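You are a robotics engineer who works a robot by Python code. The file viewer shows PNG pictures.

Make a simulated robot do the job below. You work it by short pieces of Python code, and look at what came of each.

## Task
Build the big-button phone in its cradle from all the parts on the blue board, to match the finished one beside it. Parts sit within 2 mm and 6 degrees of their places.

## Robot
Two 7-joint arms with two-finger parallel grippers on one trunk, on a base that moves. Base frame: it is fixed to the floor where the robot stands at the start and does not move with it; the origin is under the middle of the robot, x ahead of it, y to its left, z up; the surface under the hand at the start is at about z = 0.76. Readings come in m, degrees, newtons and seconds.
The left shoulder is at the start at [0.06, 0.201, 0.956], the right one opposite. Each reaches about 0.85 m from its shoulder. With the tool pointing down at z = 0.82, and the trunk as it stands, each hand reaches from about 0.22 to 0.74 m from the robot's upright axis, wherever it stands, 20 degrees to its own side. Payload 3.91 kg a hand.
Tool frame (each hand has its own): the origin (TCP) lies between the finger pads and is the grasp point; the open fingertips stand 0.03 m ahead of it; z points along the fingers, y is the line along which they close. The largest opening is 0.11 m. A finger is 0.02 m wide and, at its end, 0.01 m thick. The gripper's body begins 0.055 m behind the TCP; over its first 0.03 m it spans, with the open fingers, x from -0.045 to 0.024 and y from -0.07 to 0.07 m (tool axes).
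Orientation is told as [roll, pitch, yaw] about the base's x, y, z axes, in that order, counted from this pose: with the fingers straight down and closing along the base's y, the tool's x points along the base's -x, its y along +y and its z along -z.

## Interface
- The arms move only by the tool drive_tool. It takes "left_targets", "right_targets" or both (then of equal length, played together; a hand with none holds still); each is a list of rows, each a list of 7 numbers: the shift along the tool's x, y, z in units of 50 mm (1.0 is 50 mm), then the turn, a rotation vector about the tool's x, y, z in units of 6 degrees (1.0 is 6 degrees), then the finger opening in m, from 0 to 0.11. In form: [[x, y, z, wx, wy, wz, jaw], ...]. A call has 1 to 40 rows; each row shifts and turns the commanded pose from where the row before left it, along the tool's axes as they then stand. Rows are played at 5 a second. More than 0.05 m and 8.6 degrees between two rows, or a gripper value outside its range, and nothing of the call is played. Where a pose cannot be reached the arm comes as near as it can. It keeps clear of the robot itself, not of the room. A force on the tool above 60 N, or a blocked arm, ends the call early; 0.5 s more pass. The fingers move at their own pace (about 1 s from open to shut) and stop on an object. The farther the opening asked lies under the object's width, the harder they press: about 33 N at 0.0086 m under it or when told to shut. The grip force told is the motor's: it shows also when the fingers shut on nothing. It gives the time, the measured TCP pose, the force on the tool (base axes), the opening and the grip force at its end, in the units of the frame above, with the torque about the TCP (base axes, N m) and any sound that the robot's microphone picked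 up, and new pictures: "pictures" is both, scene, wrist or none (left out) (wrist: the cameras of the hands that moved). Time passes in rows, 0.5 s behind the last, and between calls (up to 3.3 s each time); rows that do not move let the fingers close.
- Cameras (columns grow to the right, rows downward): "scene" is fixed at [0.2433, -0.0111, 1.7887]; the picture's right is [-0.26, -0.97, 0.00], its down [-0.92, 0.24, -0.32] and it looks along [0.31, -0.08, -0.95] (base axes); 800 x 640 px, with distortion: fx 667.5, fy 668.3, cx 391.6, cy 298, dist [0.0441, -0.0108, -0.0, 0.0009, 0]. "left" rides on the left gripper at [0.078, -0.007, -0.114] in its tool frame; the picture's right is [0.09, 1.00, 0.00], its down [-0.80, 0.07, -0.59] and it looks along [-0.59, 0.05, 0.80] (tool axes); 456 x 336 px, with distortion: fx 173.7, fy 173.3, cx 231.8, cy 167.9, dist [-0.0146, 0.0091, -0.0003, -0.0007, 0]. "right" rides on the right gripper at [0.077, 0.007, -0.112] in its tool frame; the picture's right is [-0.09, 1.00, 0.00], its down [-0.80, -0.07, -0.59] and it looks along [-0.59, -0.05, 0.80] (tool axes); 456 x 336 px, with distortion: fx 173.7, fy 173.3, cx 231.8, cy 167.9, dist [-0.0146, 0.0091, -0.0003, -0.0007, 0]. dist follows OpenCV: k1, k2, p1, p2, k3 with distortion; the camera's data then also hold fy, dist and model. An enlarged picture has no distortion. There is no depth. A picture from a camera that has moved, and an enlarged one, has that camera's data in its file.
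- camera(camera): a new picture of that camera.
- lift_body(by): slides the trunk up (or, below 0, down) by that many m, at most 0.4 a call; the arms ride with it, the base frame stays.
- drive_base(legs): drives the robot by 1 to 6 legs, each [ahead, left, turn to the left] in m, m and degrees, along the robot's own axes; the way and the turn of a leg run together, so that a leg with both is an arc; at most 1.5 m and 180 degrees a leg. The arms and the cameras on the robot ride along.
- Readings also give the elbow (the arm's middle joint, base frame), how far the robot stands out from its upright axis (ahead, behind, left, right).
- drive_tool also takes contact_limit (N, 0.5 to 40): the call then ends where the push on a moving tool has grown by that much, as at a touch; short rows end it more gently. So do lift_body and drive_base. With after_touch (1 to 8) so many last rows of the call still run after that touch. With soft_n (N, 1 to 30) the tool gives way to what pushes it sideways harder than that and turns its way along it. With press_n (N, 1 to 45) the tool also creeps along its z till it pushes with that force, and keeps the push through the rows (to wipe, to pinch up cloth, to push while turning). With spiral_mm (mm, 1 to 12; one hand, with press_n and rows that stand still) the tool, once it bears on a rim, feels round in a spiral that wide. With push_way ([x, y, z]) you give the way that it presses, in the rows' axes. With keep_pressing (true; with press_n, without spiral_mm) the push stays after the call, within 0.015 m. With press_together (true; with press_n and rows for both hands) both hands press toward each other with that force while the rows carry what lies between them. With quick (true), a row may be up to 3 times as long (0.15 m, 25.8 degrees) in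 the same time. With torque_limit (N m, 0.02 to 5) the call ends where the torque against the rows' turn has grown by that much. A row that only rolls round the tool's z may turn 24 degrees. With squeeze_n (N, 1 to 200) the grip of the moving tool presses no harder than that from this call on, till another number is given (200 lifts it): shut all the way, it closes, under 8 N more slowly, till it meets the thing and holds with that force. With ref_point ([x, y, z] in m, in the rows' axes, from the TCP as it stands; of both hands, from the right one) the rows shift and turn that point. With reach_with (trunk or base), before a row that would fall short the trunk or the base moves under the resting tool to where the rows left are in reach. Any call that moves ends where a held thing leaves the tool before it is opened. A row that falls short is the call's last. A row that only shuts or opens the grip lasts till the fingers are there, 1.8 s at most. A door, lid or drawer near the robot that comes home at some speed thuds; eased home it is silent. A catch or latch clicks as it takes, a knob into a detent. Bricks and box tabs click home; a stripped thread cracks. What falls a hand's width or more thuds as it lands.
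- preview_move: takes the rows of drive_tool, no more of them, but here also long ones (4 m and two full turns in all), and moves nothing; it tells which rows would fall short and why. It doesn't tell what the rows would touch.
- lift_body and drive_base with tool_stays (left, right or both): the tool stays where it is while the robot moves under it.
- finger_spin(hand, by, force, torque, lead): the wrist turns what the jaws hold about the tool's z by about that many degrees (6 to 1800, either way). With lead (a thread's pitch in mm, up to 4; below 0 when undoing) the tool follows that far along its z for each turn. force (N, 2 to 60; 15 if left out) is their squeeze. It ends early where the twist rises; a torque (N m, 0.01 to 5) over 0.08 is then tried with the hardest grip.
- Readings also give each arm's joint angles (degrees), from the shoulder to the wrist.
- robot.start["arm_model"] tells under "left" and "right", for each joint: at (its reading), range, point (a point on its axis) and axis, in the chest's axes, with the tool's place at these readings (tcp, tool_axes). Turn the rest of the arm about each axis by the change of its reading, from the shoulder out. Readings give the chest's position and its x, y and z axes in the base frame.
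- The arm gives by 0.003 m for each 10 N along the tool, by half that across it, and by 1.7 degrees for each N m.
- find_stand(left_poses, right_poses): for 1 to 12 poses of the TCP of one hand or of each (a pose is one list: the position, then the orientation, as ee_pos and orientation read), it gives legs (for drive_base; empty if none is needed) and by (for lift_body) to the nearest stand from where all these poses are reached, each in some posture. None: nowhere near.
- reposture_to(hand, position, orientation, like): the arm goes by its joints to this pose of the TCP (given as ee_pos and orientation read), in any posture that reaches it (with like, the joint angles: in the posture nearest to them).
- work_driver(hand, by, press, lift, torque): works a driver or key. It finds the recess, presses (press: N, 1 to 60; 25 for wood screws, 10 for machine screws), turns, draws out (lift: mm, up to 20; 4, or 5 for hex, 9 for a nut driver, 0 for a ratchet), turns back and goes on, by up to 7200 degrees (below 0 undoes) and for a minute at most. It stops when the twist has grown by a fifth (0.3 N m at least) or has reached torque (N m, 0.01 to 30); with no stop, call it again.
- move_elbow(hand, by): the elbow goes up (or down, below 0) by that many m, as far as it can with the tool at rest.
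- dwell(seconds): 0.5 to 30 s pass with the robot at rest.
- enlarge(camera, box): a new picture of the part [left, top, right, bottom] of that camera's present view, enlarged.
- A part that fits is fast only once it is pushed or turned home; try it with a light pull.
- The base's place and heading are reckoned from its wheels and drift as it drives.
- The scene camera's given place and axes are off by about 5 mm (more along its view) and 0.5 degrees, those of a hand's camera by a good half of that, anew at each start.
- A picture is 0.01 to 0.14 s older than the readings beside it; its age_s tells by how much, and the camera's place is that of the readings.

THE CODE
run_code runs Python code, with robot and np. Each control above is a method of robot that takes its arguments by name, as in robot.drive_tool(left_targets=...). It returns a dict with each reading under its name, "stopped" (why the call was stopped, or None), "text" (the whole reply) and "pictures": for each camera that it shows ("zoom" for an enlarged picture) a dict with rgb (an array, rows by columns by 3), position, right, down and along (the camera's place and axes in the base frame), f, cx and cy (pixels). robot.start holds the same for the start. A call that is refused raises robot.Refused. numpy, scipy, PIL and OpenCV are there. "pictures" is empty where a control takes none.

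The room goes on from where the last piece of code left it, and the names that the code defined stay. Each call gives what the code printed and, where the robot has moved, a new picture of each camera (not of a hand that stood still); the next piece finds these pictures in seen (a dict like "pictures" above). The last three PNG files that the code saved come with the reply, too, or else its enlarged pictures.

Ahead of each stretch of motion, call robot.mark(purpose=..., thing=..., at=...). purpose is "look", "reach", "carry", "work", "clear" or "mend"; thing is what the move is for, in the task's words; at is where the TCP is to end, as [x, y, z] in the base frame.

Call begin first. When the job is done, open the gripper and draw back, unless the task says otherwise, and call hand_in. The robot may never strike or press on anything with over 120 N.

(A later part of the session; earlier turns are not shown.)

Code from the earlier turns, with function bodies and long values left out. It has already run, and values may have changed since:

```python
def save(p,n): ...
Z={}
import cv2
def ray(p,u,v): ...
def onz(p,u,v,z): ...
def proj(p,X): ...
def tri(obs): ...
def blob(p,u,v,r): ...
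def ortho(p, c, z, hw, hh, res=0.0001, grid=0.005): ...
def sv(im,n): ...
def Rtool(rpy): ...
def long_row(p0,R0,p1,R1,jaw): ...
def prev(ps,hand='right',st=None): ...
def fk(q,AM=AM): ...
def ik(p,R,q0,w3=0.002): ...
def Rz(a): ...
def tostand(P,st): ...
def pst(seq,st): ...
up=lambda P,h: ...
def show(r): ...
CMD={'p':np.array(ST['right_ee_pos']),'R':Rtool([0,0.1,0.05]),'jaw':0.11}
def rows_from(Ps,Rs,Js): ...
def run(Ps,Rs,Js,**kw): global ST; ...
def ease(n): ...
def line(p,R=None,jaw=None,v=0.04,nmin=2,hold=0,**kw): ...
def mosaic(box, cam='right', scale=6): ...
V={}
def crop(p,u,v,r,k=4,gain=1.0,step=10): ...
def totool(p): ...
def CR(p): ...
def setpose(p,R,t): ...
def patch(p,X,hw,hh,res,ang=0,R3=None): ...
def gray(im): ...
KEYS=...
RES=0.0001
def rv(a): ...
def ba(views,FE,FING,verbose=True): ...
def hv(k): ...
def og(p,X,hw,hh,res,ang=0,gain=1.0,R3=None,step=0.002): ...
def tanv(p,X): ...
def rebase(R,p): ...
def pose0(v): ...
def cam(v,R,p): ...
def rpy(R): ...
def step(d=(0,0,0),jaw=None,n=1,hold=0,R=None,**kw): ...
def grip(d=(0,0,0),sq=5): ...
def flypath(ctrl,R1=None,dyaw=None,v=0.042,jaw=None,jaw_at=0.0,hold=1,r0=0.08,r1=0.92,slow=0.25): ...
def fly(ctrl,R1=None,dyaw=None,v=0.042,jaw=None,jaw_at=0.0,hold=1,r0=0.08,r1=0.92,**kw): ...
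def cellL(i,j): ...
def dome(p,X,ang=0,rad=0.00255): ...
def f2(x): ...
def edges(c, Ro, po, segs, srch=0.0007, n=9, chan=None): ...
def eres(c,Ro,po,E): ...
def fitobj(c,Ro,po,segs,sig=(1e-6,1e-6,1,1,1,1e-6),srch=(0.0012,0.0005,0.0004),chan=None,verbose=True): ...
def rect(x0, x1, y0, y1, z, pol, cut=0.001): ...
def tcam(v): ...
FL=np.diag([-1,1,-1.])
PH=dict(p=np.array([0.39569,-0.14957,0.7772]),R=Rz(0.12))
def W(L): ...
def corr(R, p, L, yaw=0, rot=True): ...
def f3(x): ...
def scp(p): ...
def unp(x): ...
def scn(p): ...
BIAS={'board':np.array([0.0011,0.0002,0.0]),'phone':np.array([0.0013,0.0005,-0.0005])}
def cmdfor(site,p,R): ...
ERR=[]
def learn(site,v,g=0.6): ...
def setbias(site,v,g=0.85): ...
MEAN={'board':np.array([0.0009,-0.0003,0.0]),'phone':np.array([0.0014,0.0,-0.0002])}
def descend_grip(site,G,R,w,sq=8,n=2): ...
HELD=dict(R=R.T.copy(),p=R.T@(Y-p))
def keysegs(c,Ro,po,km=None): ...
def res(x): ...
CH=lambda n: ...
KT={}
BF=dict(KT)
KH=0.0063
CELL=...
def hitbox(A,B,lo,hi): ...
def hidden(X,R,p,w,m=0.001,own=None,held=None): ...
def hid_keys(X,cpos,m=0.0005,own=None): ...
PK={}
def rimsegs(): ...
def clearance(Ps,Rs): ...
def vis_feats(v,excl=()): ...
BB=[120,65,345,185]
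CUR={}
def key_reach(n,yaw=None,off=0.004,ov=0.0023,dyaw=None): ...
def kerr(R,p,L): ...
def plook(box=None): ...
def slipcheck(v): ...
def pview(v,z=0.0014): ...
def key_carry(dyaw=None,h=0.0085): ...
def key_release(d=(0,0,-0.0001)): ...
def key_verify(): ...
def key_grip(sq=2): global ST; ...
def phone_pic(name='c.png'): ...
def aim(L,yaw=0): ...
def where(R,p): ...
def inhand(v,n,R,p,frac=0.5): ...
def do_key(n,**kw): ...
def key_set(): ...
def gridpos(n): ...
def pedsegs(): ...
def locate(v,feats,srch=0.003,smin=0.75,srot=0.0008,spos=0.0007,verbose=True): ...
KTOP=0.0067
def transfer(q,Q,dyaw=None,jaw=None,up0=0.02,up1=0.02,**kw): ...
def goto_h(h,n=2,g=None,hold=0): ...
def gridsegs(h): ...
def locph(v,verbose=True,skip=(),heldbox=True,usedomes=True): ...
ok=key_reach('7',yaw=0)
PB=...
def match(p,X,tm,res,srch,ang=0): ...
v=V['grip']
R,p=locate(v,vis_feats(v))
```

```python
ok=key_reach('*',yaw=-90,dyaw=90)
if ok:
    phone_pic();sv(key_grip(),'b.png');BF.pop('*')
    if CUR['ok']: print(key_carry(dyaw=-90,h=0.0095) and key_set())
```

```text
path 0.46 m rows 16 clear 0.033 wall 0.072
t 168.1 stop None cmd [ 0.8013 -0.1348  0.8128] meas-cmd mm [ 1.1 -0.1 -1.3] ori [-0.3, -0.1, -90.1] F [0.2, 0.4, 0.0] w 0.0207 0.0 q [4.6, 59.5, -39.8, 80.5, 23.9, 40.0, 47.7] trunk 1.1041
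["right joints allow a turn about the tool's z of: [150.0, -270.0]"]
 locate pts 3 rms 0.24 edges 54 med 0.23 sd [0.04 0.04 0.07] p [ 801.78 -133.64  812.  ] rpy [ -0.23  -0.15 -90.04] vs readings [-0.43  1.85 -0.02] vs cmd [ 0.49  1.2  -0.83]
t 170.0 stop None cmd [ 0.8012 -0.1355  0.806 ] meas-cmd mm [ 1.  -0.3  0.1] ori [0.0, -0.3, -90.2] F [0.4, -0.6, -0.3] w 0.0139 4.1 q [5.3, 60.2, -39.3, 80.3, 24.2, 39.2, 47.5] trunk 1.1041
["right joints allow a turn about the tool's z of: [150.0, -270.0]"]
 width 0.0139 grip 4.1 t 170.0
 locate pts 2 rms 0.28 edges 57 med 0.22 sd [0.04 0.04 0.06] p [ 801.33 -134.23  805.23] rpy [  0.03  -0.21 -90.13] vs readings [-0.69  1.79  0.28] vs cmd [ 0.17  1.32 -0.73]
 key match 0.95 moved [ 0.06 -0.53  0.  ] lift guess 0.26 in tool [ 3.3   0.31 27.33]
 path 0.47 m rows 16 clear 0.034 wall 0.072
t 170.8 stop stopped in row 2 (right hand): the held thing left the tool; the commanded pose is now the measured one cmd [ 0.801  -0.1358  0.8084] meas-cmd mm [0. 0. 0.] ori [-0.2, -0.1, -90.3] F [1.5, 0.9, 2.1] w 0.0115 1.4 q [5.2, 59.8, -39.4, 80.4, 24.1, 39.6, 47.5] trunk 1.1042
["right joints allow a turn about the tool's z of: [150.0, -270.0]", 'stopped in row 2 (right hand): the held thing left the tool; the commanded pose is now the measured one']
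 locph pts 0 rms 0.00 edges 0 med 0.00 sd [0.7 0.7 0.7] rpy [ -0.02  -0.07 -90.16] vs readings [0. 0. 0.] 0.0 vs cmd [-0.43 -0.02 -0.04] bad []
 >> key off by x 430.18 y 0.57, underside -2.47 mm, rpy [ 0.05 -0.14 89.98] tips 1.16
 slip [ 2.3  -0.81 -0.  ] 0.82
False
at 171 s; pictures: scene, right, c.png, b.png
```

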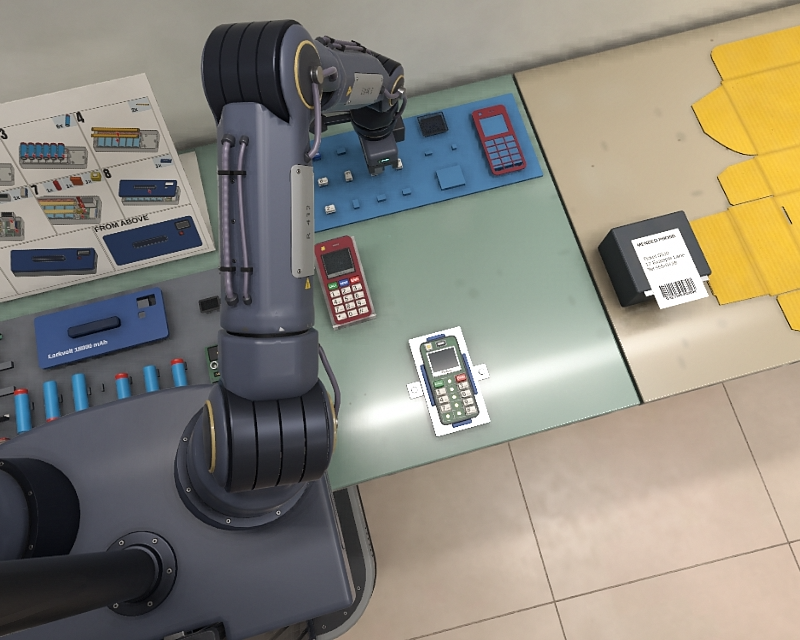

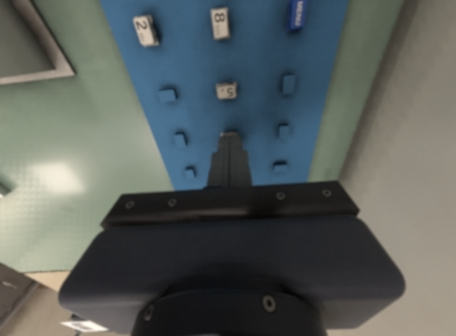

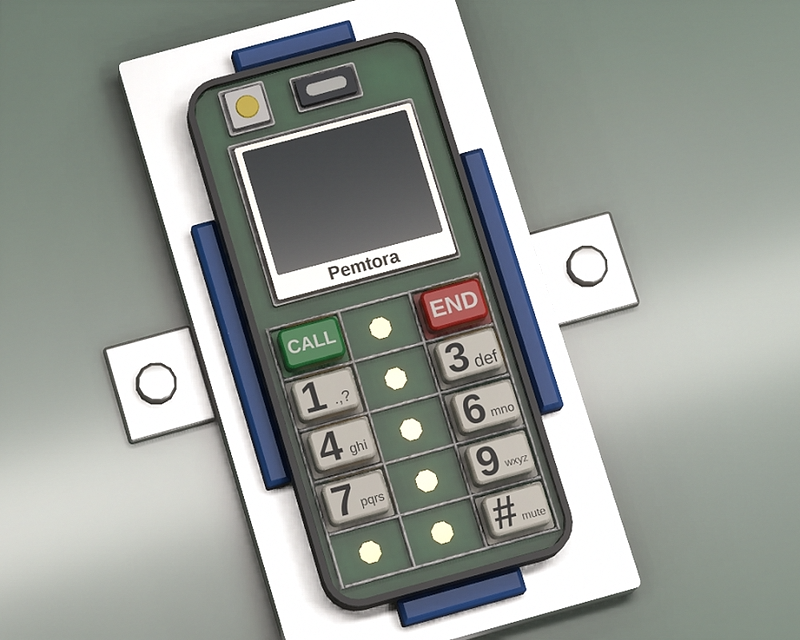

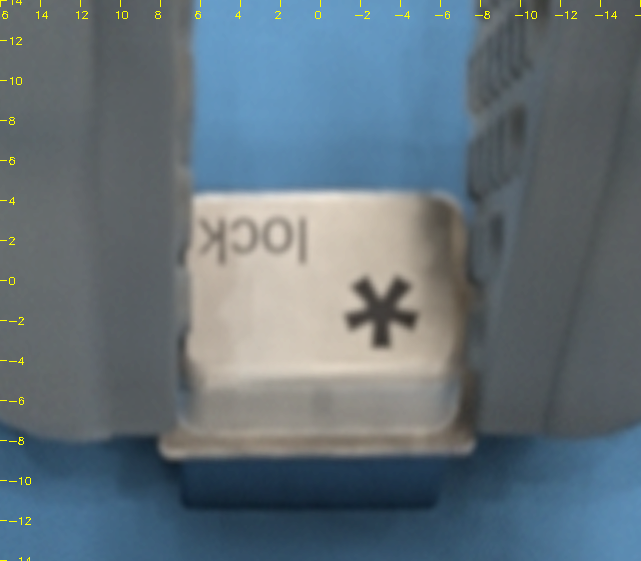

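```python
ERR.pop()
r=robot.dwell(seconds=0.5);ST=r;print([l for l in r['text'].split('\n') if l.startswith(('right','clock'))])
v=V['x']=mosaic(BB);R,p=locate(v,vis_feats(v));c=cam(v,R,p)
sv(og(c,KT['*']['X'],0.02,0.016,0.00005,gain=1.5,R3=R@FL),'a.png')
Z['s']=robot.enlarge(camera='scene',box=[350,145,405,189])['pictures']['zoom'];save(Z['s'],'b.png')
sv(og(cam(V['ph'],*pose0(V['ph'])),KT['*']['X'],0.02,0.016,0.00005,gain=1.5,R3=R@FL),'c.png')
```

```text
['clock: 171.9', 'right_ee_pos: [0.8015, -0.136, 0.8083]', 'right_orientation: [0.0, 0.0, -90.1]', 'right_contact_force: [0.2, 0.7, 2.6]', 'right_mean force: [0.24, -0.45, 3.11]', 'right_torque: [0.05, -0.03, 0.0]', 'right_width: 0.006', 'right_grip_force: 0.2', 'right_joint angles: [5.3, 59.7, -39.3, 80.4, 24.1, 39.5, 47.4]', 'right_elbow: [0.6536, 0.003, 1.2551]']
 locate pts 1 rms 0.27 edges 66 med 0.22 sd [0.04 0.04 0.06] p [ 801.03 -134.68  808.05] rpy [  0.04  -0.04 -90.15] vs readings [-0.12  1.12 -0.21] vs cmd [ 0.03  1.12 -0.35]
at 172 s; pictures: scene, right, a.png, b.png, c.png
```

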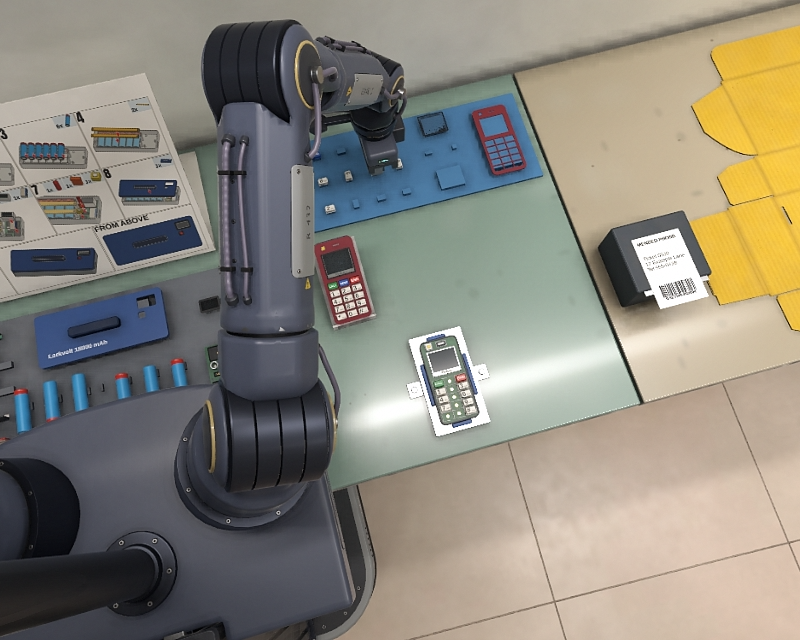

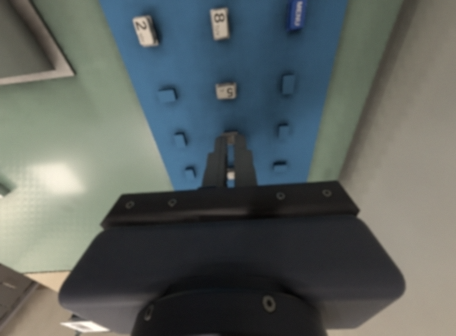

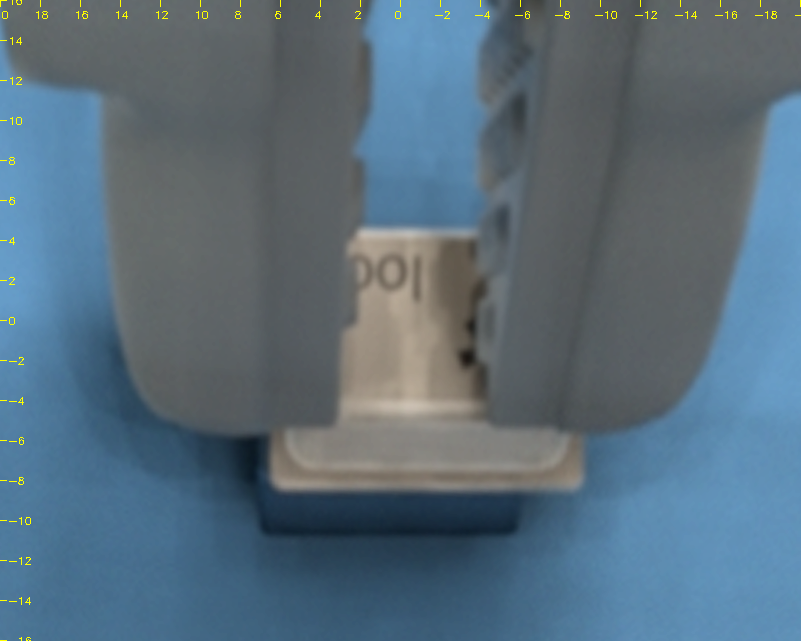

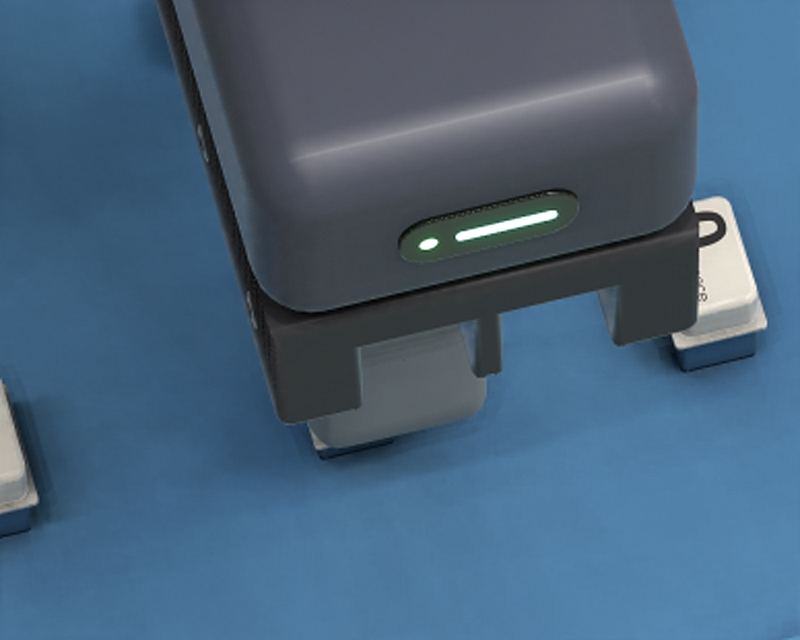

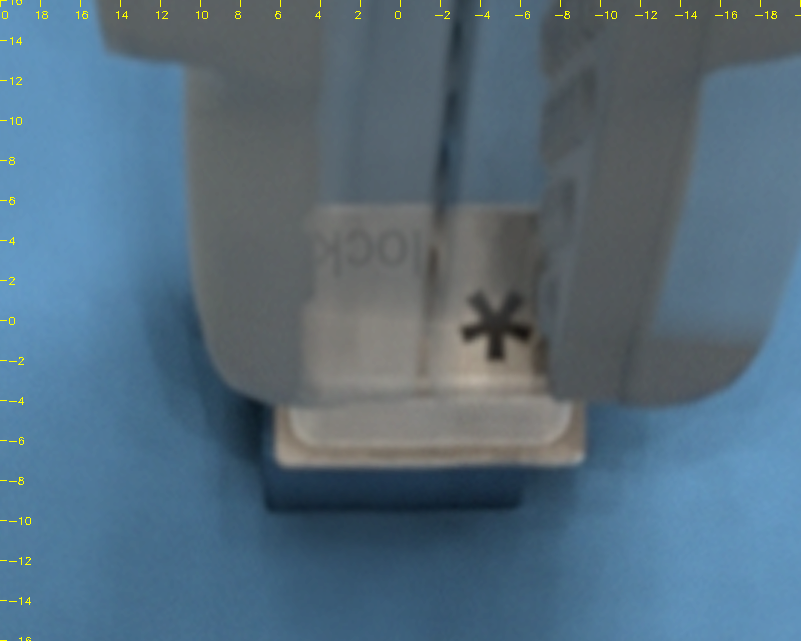

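```python
robot.mark(purpose='mend',thing='the * key',at=[0.8002,-0.1346,0.8045])
p=CMD['p']
run([p+[0,0,0.003],p+[-0.001,0,0.004]],[CMD['R']]*2,[0.006,0.0215],squeeze_n=200)
ST=robot.dwell(seconds=0.5);print(ST['right_width'])
v=V['hov']=mosaic(BB);R,p=locate(v,vis_feats(v));c=cam(v,R,p)
X=KT['*']['X'];best=max([(match(c,X,KT['*']['tm'],RES,0.003,a)[1],a) for a in np.arange(84,96.1,0.5)]);print(best)
uv,s_,Y=match(c,X,KT['*']['tm'],RES,0.003,best[1]);print((Y-X)*1000)
sv(og(c,X,0.02,0.016,0.00005,gain=1.5,R3=R@FL),'a.png')
```

```text
t 172.8 stop None cmd [ 0.8    -0.1358  0.8124] meas-cmd mm [ 0.8  1.2 -0.8] ori [-0.1, 0.1, -90.1] F [0.8, 0.2, -0.8] w 0.0211 0.0 q [5.0, 59.2, -39.5, 80.8, 24.0, 39.8, 47.4] trunk 1.1041
["right joints allow a turn about the tool's z of: [150.0, -270.0]"]
0.0211
 locate pts 2 rms 0.23 edges 54 med 0.25 sd [0.04 0.04 0.07] p [ 799.97 -134.44  811.19] rpy [ -0.1    0.09 -90.18] vs readings [-0.76  0.97 -0.06] vs cmd [-0.03  1.36 -1.21]
(0.9601513147354126, np.float64(90.0))
[-1.6901 -0.1125  0.    ]
at 173 s; pictures: scene, right, a.png
```

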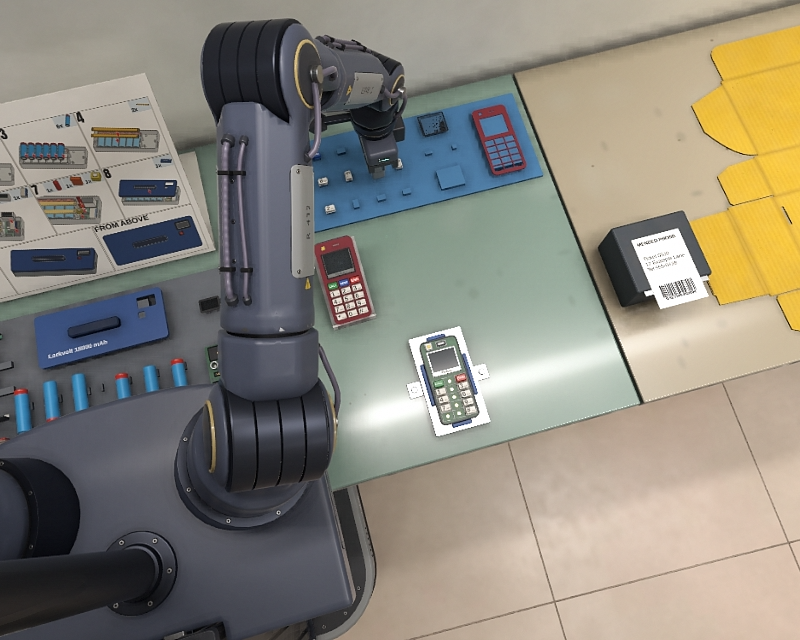

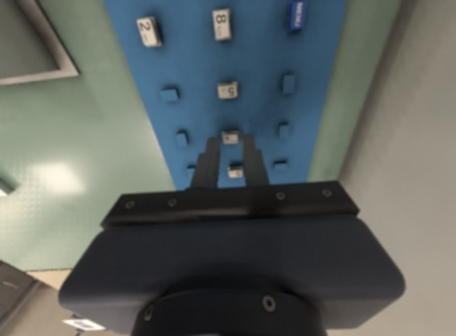

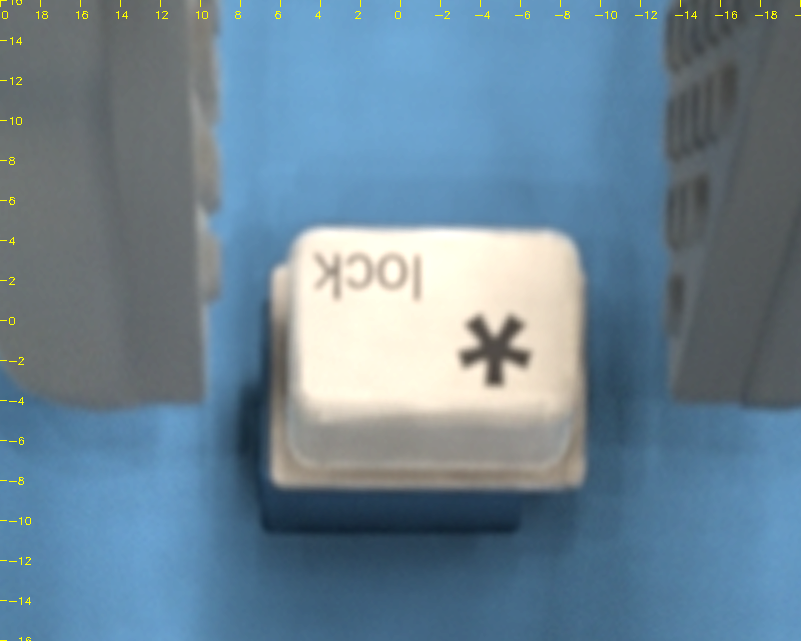

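```python
KT['*']['X0']=KT['*']['X'].copy();KT['*']['X']=Y.copy()
_gp=gridpos
CUR['G']=Y+Rz(90)@[-0.004,0,0]+[0,0,0.03-0.0032]
MEAN['board']=np.array([0.0002,0.0008,-0.0005]);setbias('board',V['hov'],0.6)
def key_grip(sq=2):
    global ST
    n=CUR['n']
    q,Q=cmdfor('board',CUR['G'],CUR['Rg']);p=CMD['p']
    r=run([p+(q-p)*0.6,q],[Q]*2,[CMD['jaw'],0.0],squeeze_n=sq)
    for k in range(3):
        if k>0 and ST['right_width']<0.0149 and 1.5<ST['right_grip_force']<6.5: break
        ST=robot.dwell(seconds=0.5)
    print(' width',ST['right_width'],'grip',ST['right_grip_force'],'t',ST['clock'])
    v=V['grip']=mosaic(BB)
    R,p=locate(v,vis_feats(v,[n]));learn('board',v,0)
    return inhand(v,n,R,p)
sv(key_grip(),'b.png')
```

```text
t 174.4 stop None cmd [ 0.7998 -0.1359  0.8054] meas-cmd mm [-0.6  1.1 -1.1] ori [0.2, 0.1, -89.7] F [-1.0, -0.7, 0.7] w 0.014 6.3 q [5.6, 59.8, -38.8, 80.9, 24.2, 38.6, 46.7] trunk 1.1041
["right joints allow a turn about the tool's z of: [150.0, -270.0]"]
 width 0.0141 grip 4.2 t 175.4
 locate pts 1 rms 0.32 edges 57 med 0.21 sd [0.04 0.05 0.07] p [ 799.33 -134.71  804.48] rpy [  0.13   0.08 -89.7 ] vs readings [ 0.62  0.82 -0.32] vs cmd [-0.51  1.18 -0.87]
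 key match 0.94 moved [-0.62 -0.59  0.  ] lift guess 0.29 in tool [ 3.48 -0.08 26.57]
at 175 s; pictures: scene, right, b.png
```

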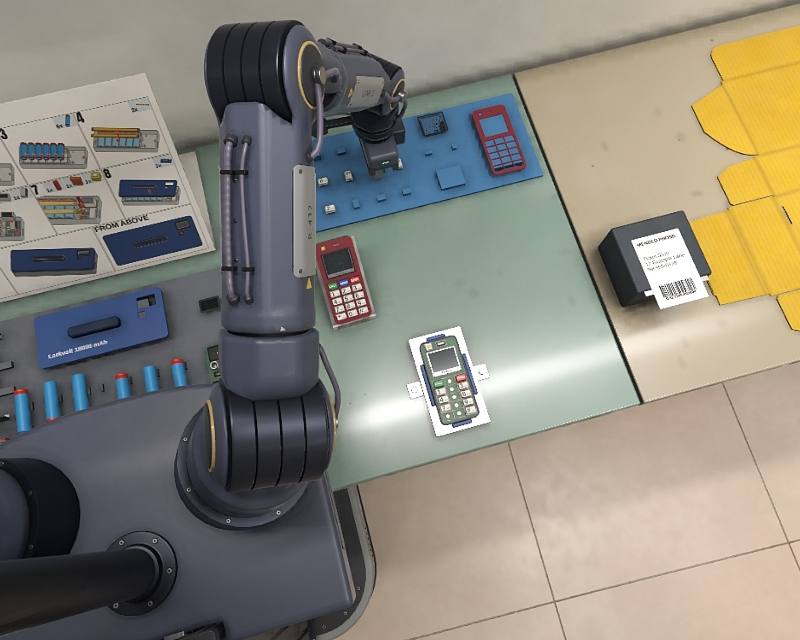

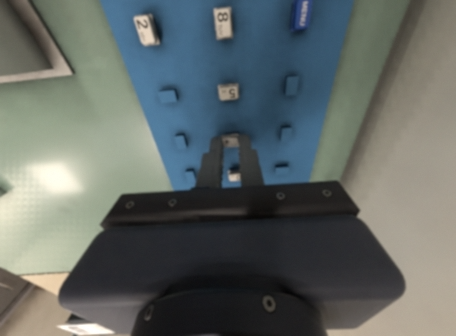

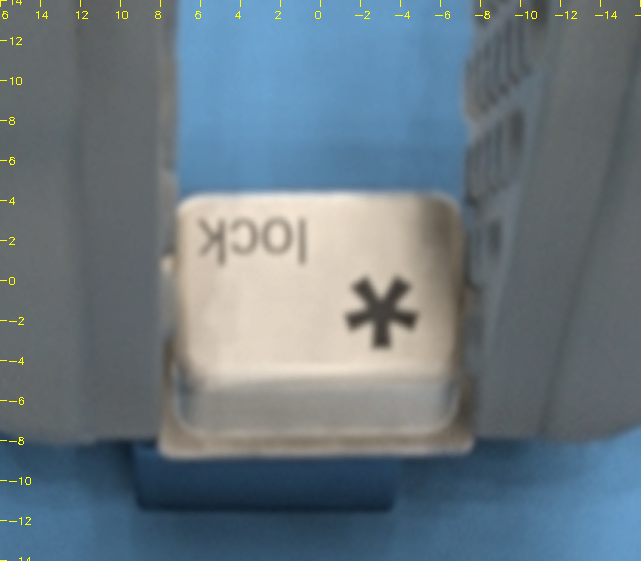

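```python
def key_carry(dyaw=None,h=0.0095):
    n=CUR['n'];BIAS['phone']=MEAN['phone'].copy()
    t,Rg=aim(cellL(*CELL[n])+[0,0,KH+h]);q,Q=cmdfor('phone',t,Rg)
    robot.mark(purpose='carry',thing='the %s key'%n,at=(t-[0,0,h]).tolist())
    r=transfer(q,Q,dyaw=dyaw)
    if r is None or r['stopped']: return False
    v=plook();d=slipcheck(v)
    return d is not None and np.abs(d).max()<0.0004
MEAN['phone']=np.array([0.0,0.0005,-0.0007])
print(key_carry(dyaw=-90) and key_set())
```

```text
path 0.47 m rows 16 clear 0.034 wall 0.074
t 179.3 stop None cmd [ 0.3668 -0.1325  0.8203] meas-cmd mm [-0.1 -1.5 -1.4] ori [0.4, 0.0, 180.0] F [-0.1, 0.1, -0.3] w 0.0141 4.0 q [104.8, 27.8, 17.7, 139.0, 51.5, -10.0, 37.0] trunk 1.1048
["right joints allow a turn about the tool's z of: [160.0, -350.0]"]
 locph pts 12 rms 0.34 edges 48 med 0.29 sd [0.05 0.04 0.13] rpy [   0.38    0.   -179.99] vs readings [0.89 1.08 0.12] -0.01 vs cmd [ 0.72 -0.68 -0.3 ] bad [('1', [-0.3, -1.0])]
 >> key off by x 0.68 y -1.28, underside 9.90 mm, rpy [-0.25  0.08  0.16] tips 12.77
 slip [0.13 0.01 0.  ] 0.94
t 180.2 stop None cmd [ 0.3666 -0.1319  0.8132] meas-cmd mm [ 0.8 -0.4 -0. ] ori [0.4, 0.0, 179.9] F [1.0, -0.5, 0.3] w 0.0141 4.4 q [106.7, 30.2, 19.7, 138.6, 49.5, -12.2, 38.3] trunk 1.1047
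["right joints allow a turn about the tool's z of: [160.0, -350.0]"]
 locph pts 13 rms 0.36 edges 44 med 0.39 sd [0.05 0.04 0.12] rpy [  0.4    0.03 179.97] vs readings [ 1.49  1.   -0.13] -0.02 vs cmd [ 0.59 -0.1  -0.94] bad [('CALL', [0.2, -0.9]), ('1', [-0.2, -1.0])]
 >> key off by x 0.32 y -0.13, underside 2.22 mm, rpy [-0.27  0.05  0.12] tips 5.09
t 180.7 stop None cmd [ 0.3666 -0.1322  0.8111] meas-cmd mm [-1.9  1.   0.3] ori [0.4, -0.1, 180.0] F [-1.8, -0.1, 4.5] w 0.0141 3.7 q [106.9, 30.8, 20.0, 138.5, 49.0, -12.6, 38.5] trunk 1.1048
["right joints allow a turn about the tool's z of: [160.0, -350.0]"]
 locph pts 12 rms 0.34 edges 43 med 0.42 sd [0.05 0.04 0.12] rpy [   0.37   -0.05 -179.98] vs readings [ 2.19  0.11 -0.53] -0.0 vs cmd [ 0.07  0.2  -0.76] bad []
 >> key off by x -0.20 y -0.10, underside 0.27 mm, rpy [-0.24  0.13  0.17] tips 3.14
 slip [ 0.1 -0.  -0. ] 0.95
t 182.1 stop None cmd [ 0.3667 -0.1321  0.811 ] meas-cmd mm [-1.7  0.9  0.3] ori [0.1, -0.1, 179.8] F [1.8, 0.2, 6.1] w 0.0215 0.0 q [106.5, 30.7, 19.6, 138.3, 49.4, -12.4, 38.3] trunk 1.1048
["right joints allow a turn about the tool's z of: [160.0, -350.0]"]
 locph pts 12 rms 1.16 edges 45 med 0.59 sd [0.06 0.04 0.15] rpy [  0.16  -0.03 179.75] vs readings [ 2.08  0.33 -0.02] -0.21 vs cmd [ 0.29  0.43 -0.64] bad [('END', [-0.8, 1.1]), ('1', [-2.4, 0.1]), ('6', [1.4, 1.9]), ('9', [-3.1, 1.2]), ('7', [-2.2, 1.0])]
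 == * seated? legend off by [ 0.05 -0.03  0.  ] score 0.94
True
at 182 s; pictures: scene, right, a.png
```

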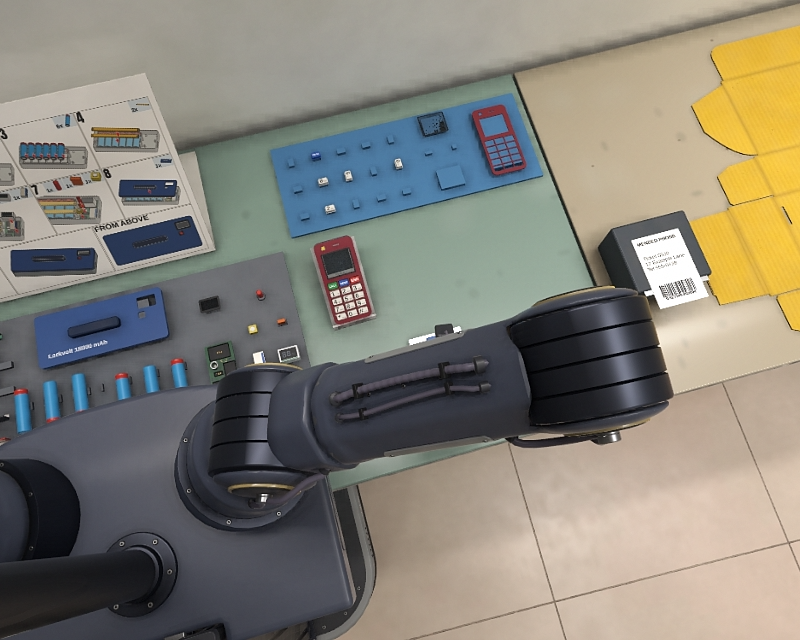

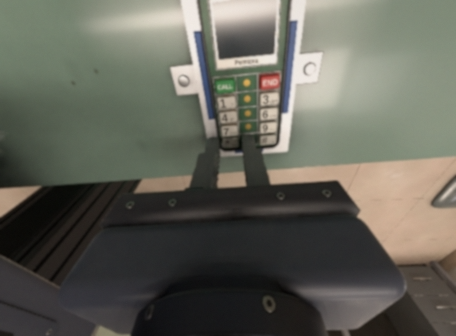

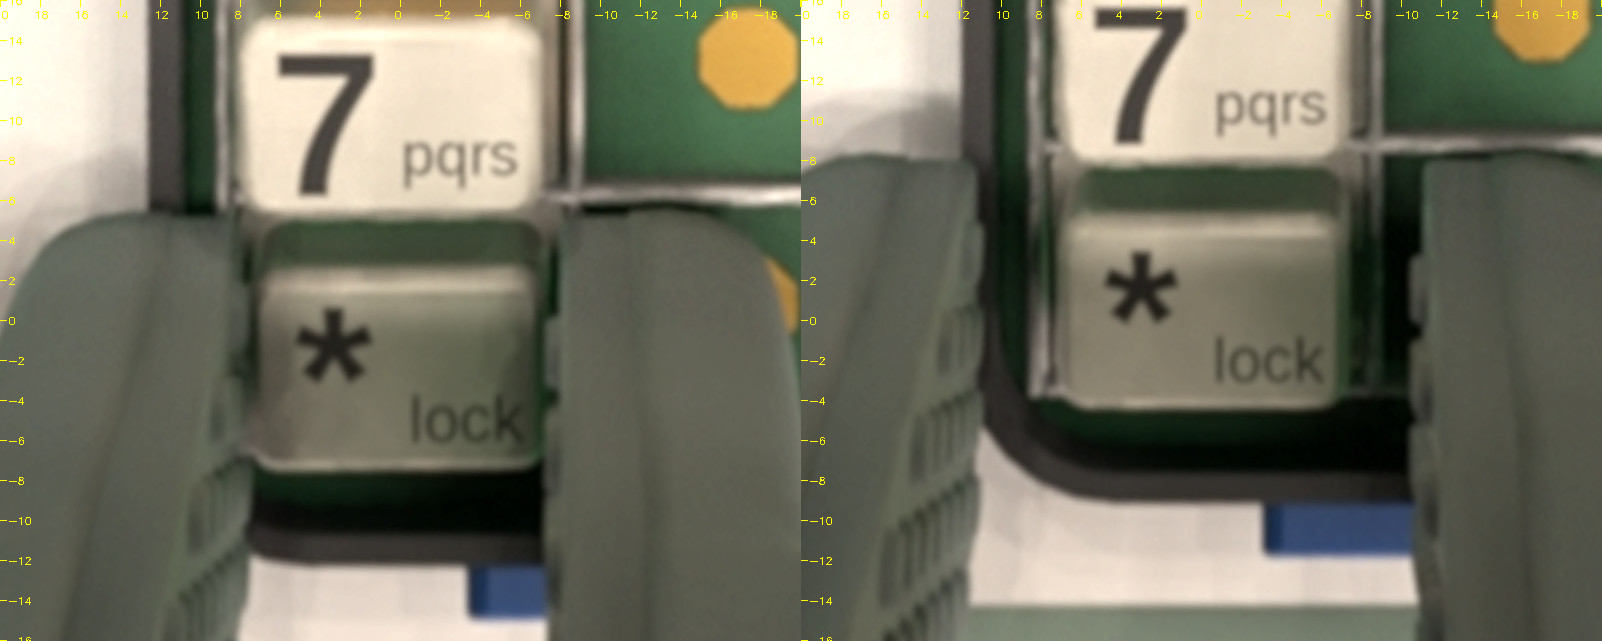

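```python
import inspect
phone_pic()
print(CMD, HELD, MEAN, BIAS)
```

```text
{'p': array([ 0.3667, -0.1321,  0.811 ]), 'R': array([[ 1.    , -0.004 , -0.0003],
       [-0.004 , -1.    , -0.0019],
       [-0.0003,  0.0019, -1.    ]]), 'jaw': 0.0185} {'R': array([[ 1.    ,  0.    ,  0.0015],
       [-0.    , -1.    ,  0.0023],
       [ 0.0015, -0.0023, -1.    ]]), 'p': array([ 0.0035, -0.0001,  0.0266]), 'box': None, 'cy': -5e-05} {'board': array([ 0.0002,  0.0008, -0.0005]), 'phone': array([ 0.    ,  0.0005, -0.0007])} {'board': array([ 0.0001,  0.0011, -0.0009]), 'phone': array([ 0.0002,  0.0002, -0.0008])}
at 182 s; pictures: c.png
```

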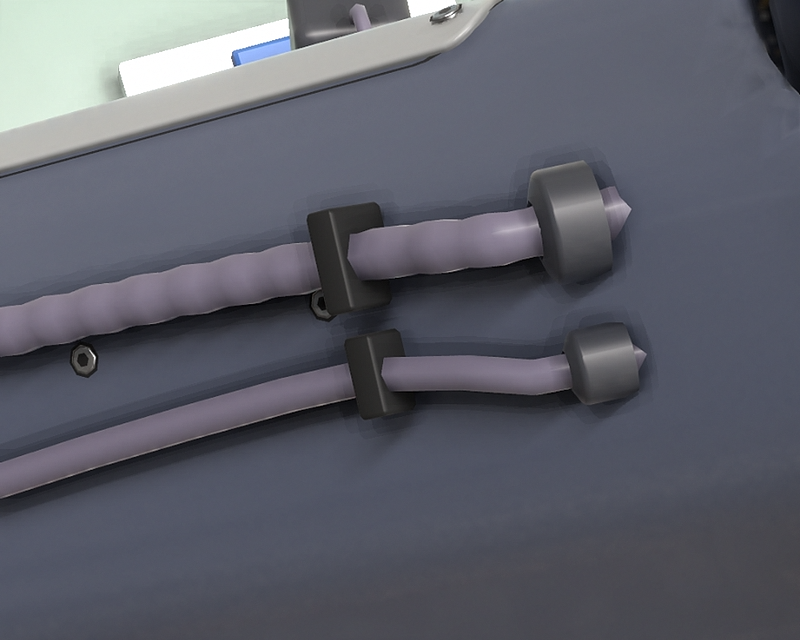

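```python
print({n:(((f['L']-cellL(*CELL[n]))*1000).round(2).tolist()) for n,f in PK.items()})
print({n:KEYS[n] for n in BF}, list(BF))
v=mosaic(PB);R,p=locph(v)
sv(np.hstack([og(cam(v,R,p),W([0,0,KTOP]),0.034,0.04,0.0001,gain=1.4,R3=PH['R'],step=0.005)]),'a.png');save(v,'b.png')
```

```text
{'END': [-0.2, -0.05, 6.7], 'CALL': [-0.03, -0.2, 6.7], '1': [-0.12, 0.27, 6.7], '3': [-0.0, 0.02, 6.7], '4': [0.08, -0.08, 6.7], '6': [-0.2, -0.17, 6.7], '9': [-0.25, 0.27, 6.7], '#': [-0.16, 0.06, 6.7], '7': [-0.28, 0.29, 6.7], '*': [0.05, -0.03, 6.7]}
{'2': ('k1', 433, 492, 0), '8': ('k1', 386, 307, 0), '5': ('k1', 555, 270, -90), 'MENU': ('k1', 336, 129, 0), '0': ('k2', 422, 321, -90)} ['2', '8', '5', 'MENU', '0']
 locph pts 12 rms 1.13 edges 45 med 0.59 sd [0.06 0.04 0.15] rpy [  0.16  -0.03 179.74] vs readings [2.1  0.33 0.03] -0.22 vs cmd [ 0.31  0.43 -0.59] bad [('1', [-2.4, 0.1]), ('6', [1.3, 1.9]), ('9', [-3.2, 1.1]), ('7', [-2.2, 1.0])]
at 182 s; pictures: a.png, b.png
```

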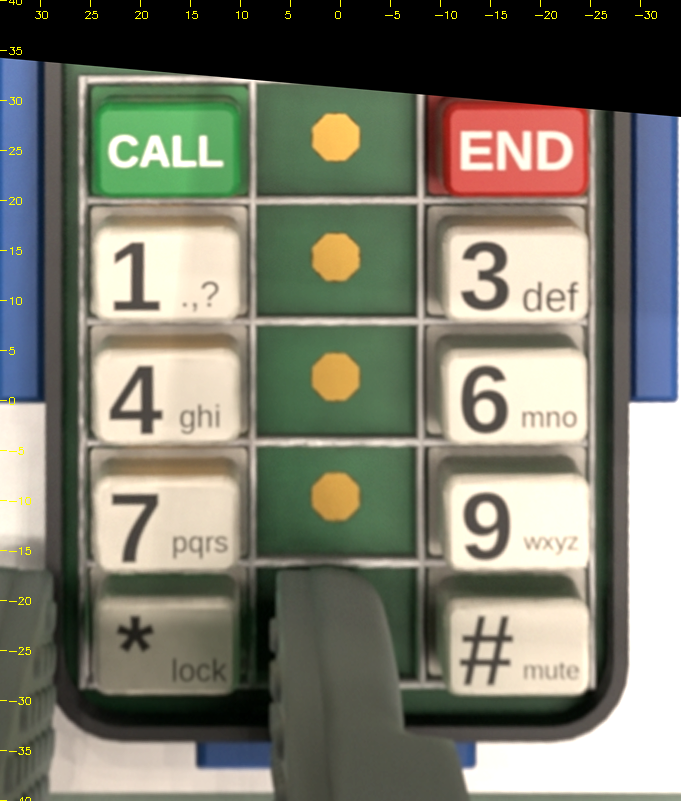

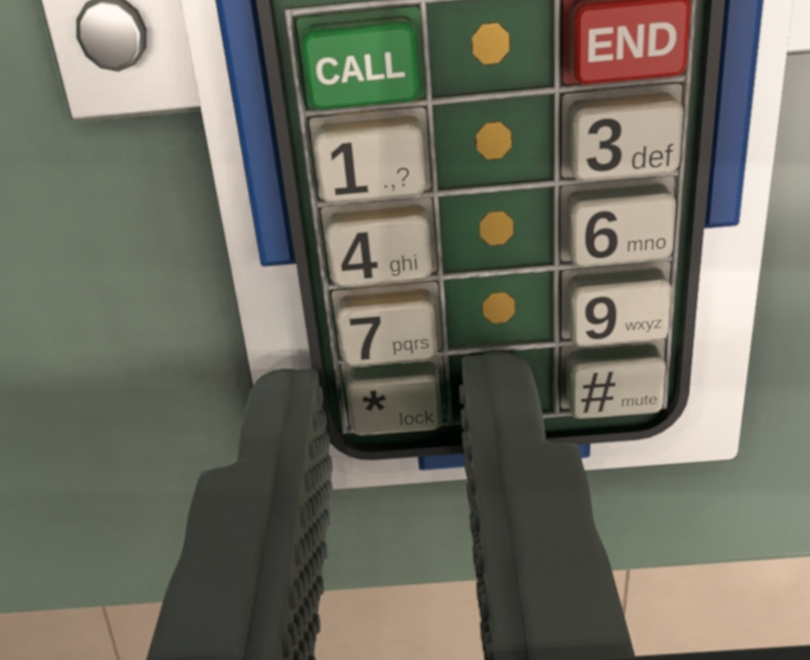

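```python
def refresh(v,verbose=True):
    old=dict(PK);PK.clear()
    try: R,p=locph(v)
    finally: PK.update(old)
    c=cam(v,R,p);out={}
    for n,f in PK.items():
        L=cellL(*CELL[n])+[0,0,KTOP];P=W(L);ring=P+np.array([[.004,.0065,0],[-.004,.0065,0],[.004,-.0065,0],[-.004,-.0065,0]]);uv=proj(c,ring)
        if hidden(ring,R,p,v['width'],0.0,held=HELD.get('box')).any() or uv.min()<0 or uv[:,0].max()>v['rgb'].shape[1] or uv[:,1].max()>v['rgb'].shape[0]: continue
        uv,s_,Y=match(c,P,f['tm'],RES,0.0015,rpy(PH['R']@FL)[2])
        if Y is not None and s_>0.8: out[n]=PH['R'].T@(Y-PH['p'])
    if verbose: print({n:((L-cellL(*CELL[n]))*1000)[:2].round(2).tolist() for n,L in out.items()})
    return out
v=mosaic([165,62,300,185]);o=refresh(v)
for n,L in o.items(): PK[n]['L']=L
locph(v)
print(key_reach('5',yaw=-90,off=0.001,ov=0.0027,dyaw=90))
phone_pic()
v=V['hov'];sv(og(cam(v,*v['T']),KT['5']['X'],0.02,0.016,0.00005,gain=1.5),'a.png')
```

```text
locph pts 4 rms 0.05 edges 55 med 0.57 sd [0.04 0.04 0.11] rpy [  0.15  -0.04 179.72] vs readings [ 2.03  0.32 -0.19] -0.24 vs cmd [ 0.25  0.42 -0.81] bad []
{'END': [-0.11, -0.12], 'CALL': [-0.08, -0.35], '1': [-0.12, -0.09], '3': [-0.13, -0.04], '4': [0.1, -0.09], '6': [0.09, 0.05], '9': [-0.09, -0.19], '7': [-0.15, -0.11], '*': [0.09, -0.05]}
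 locph pts 13 rms 0.03 edges 55 med 0.58 sd [0.04 0.04 0.1 ] rpy [  0.15  -0.04 179.72] vs readings [ 2.03  0.32 -0.19] -0.24 vs cmd [ 0.25  0.42 -0.81] bad []
 path 0.47 m rows 16 clear 0.026 wall 0.072
t 186.4 stop None cmd [ 0.8014 -0.0864  0.8131] meas-cmd mm [-0.5  1.7 -0.3] ori [0.0, 0.2, -89.8] F [0.7, 0.5, -0.2] w 0.0226 0.0 q [44.5, 57.1, 33.6, 85.9, 116.3, -52.5, -71.2] trunk 1.1049
["right joints allow a turn about the tool's z of: [270.0, -100.0]"]
 locate pts 4 rms 0.24 edges 30 med 0.27 sd [0.04 0.05 0.09] p [801.08 -85.21 812.64] rpy [  0.04  -0.01 -89.72] vs readings [-0.05  0.51 -0.31] vs cmd [-0.29  1.23 -0.48]
True
at 186 s; pictures: scene, right, c.png, a.png
```

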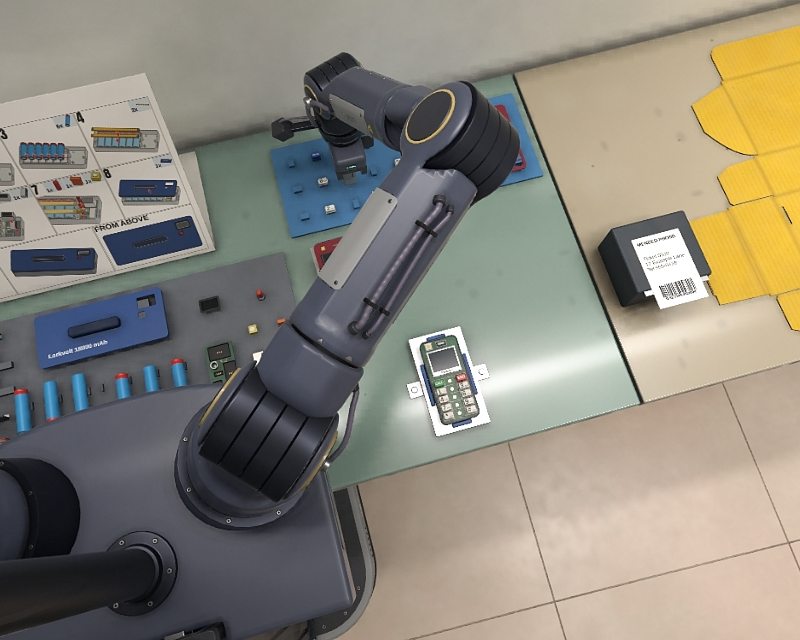

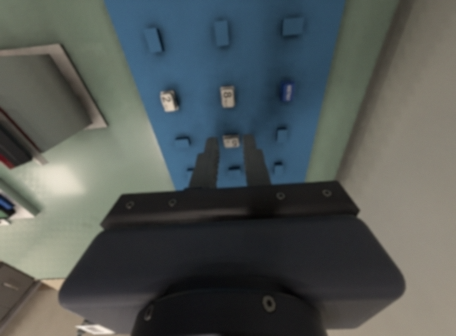

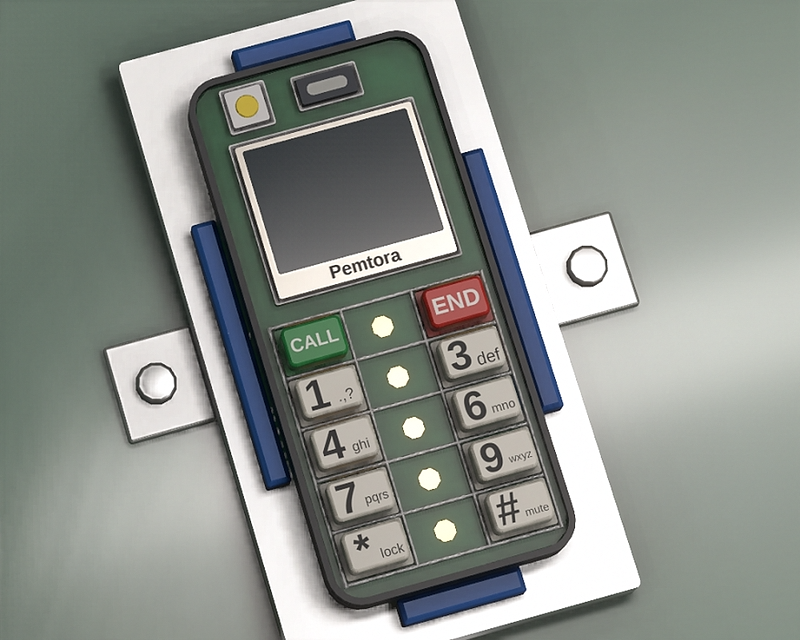

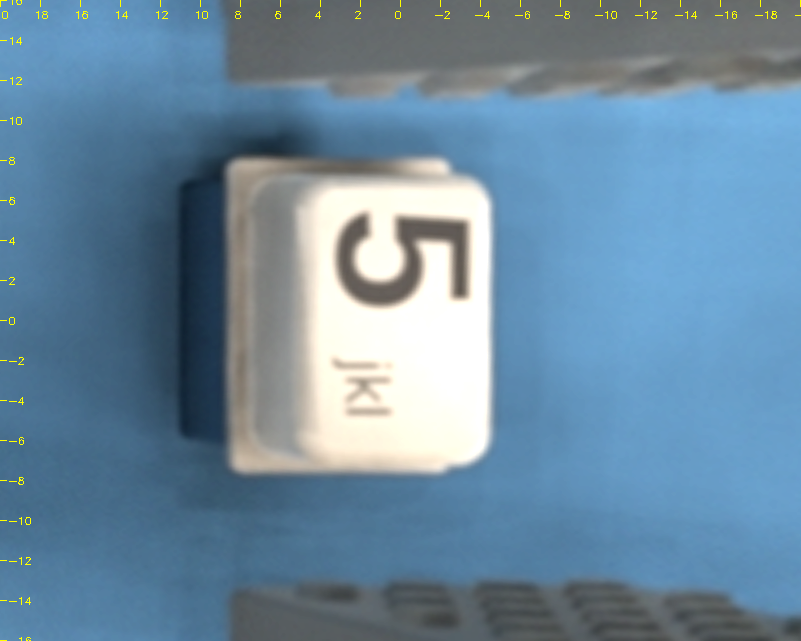

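```python
sv(key_grip(),'b.png');BF.pop('5');print(CUR['ok'])
```

```text
t 187.7 stop None cmd [ 0.8017 -0.0867  0.8054] meas-cmd mm [0.3 1.  0.1] ori [0.3, 0.2, -89.8] F [0.3, 0.3, 0.4] w 0.0159 0.1 q [44.5, 58.0, 33.1, 85.6, 115.6, -51.6, -70.8] trunk 1.1049
["right joints allow a turn about the tool's z of: [270.0, -100.0]"]
 width 0.0144 grip 2.9 t 189.4
 locate pts 3 rms 0.24 edges 27 med 0.24 sd [0.04 0.05 0.08] p [801.7  -85.02 804.6 ] rpy [ -0.12  -0.28 -89.75] vs readings [-0.21  1.37 -1.22] vs cmd [-0.02  1.72 -0.81]
 key match 0.96 moved [-0.06 -0.32  0.  ] lift guess 0.16 in tool [-1.71 -0.13 26.83]
True
at 189 s; pictures: scene, right, b.png
```

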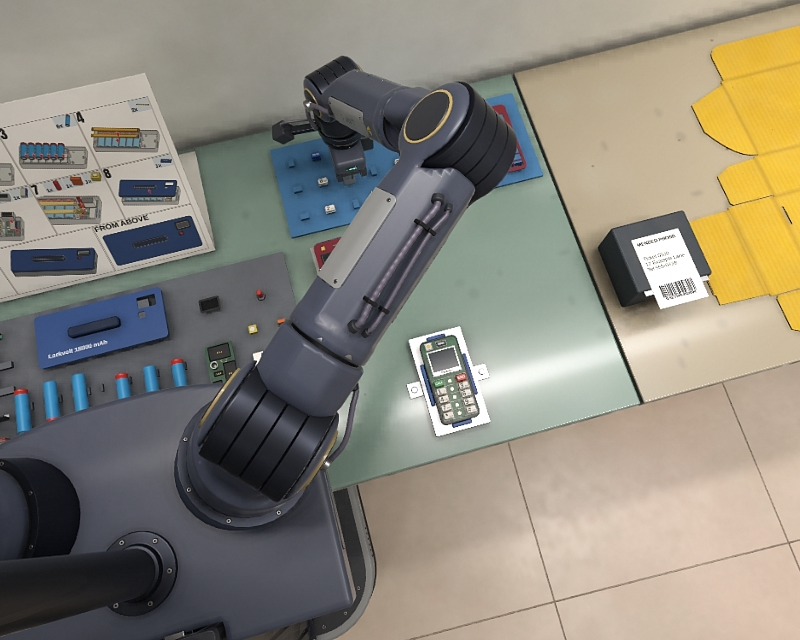

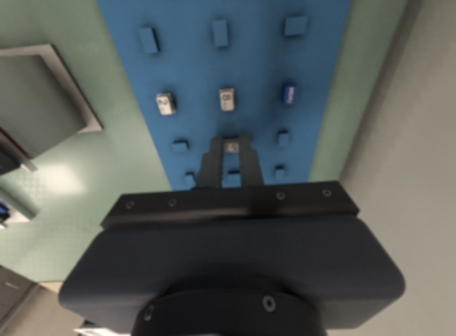

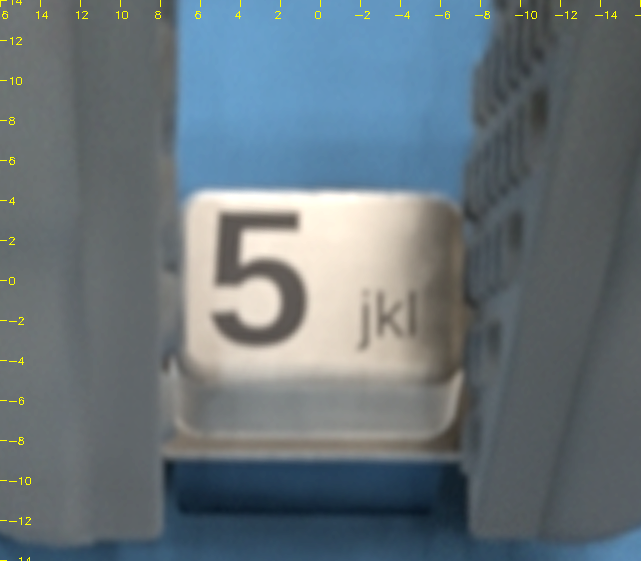

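```python
MEAN['phone']=np.array([0.0008,0.0004,-0.0008])
def h_for(tips): return tips+(0.03-HELD['p'][2])-KH
print(key_carry(dyaw=90,h=h_for(0.0118)))
sv(pview(V['ph']),'a.png');save(V['ph'],'b.png')
```

```text
NOT MOVED right hand would fall short: row 14 (row 14: joint 1, 7 at its end (1 is at the shoulder); short by 0.017 m and 2.0 degrees; another posture of the arm reaches the last pose; with reach_with the robot looks for a place from which the rows are in reach)
False
at 189 s; pictures: scene, a.png, b.png
```

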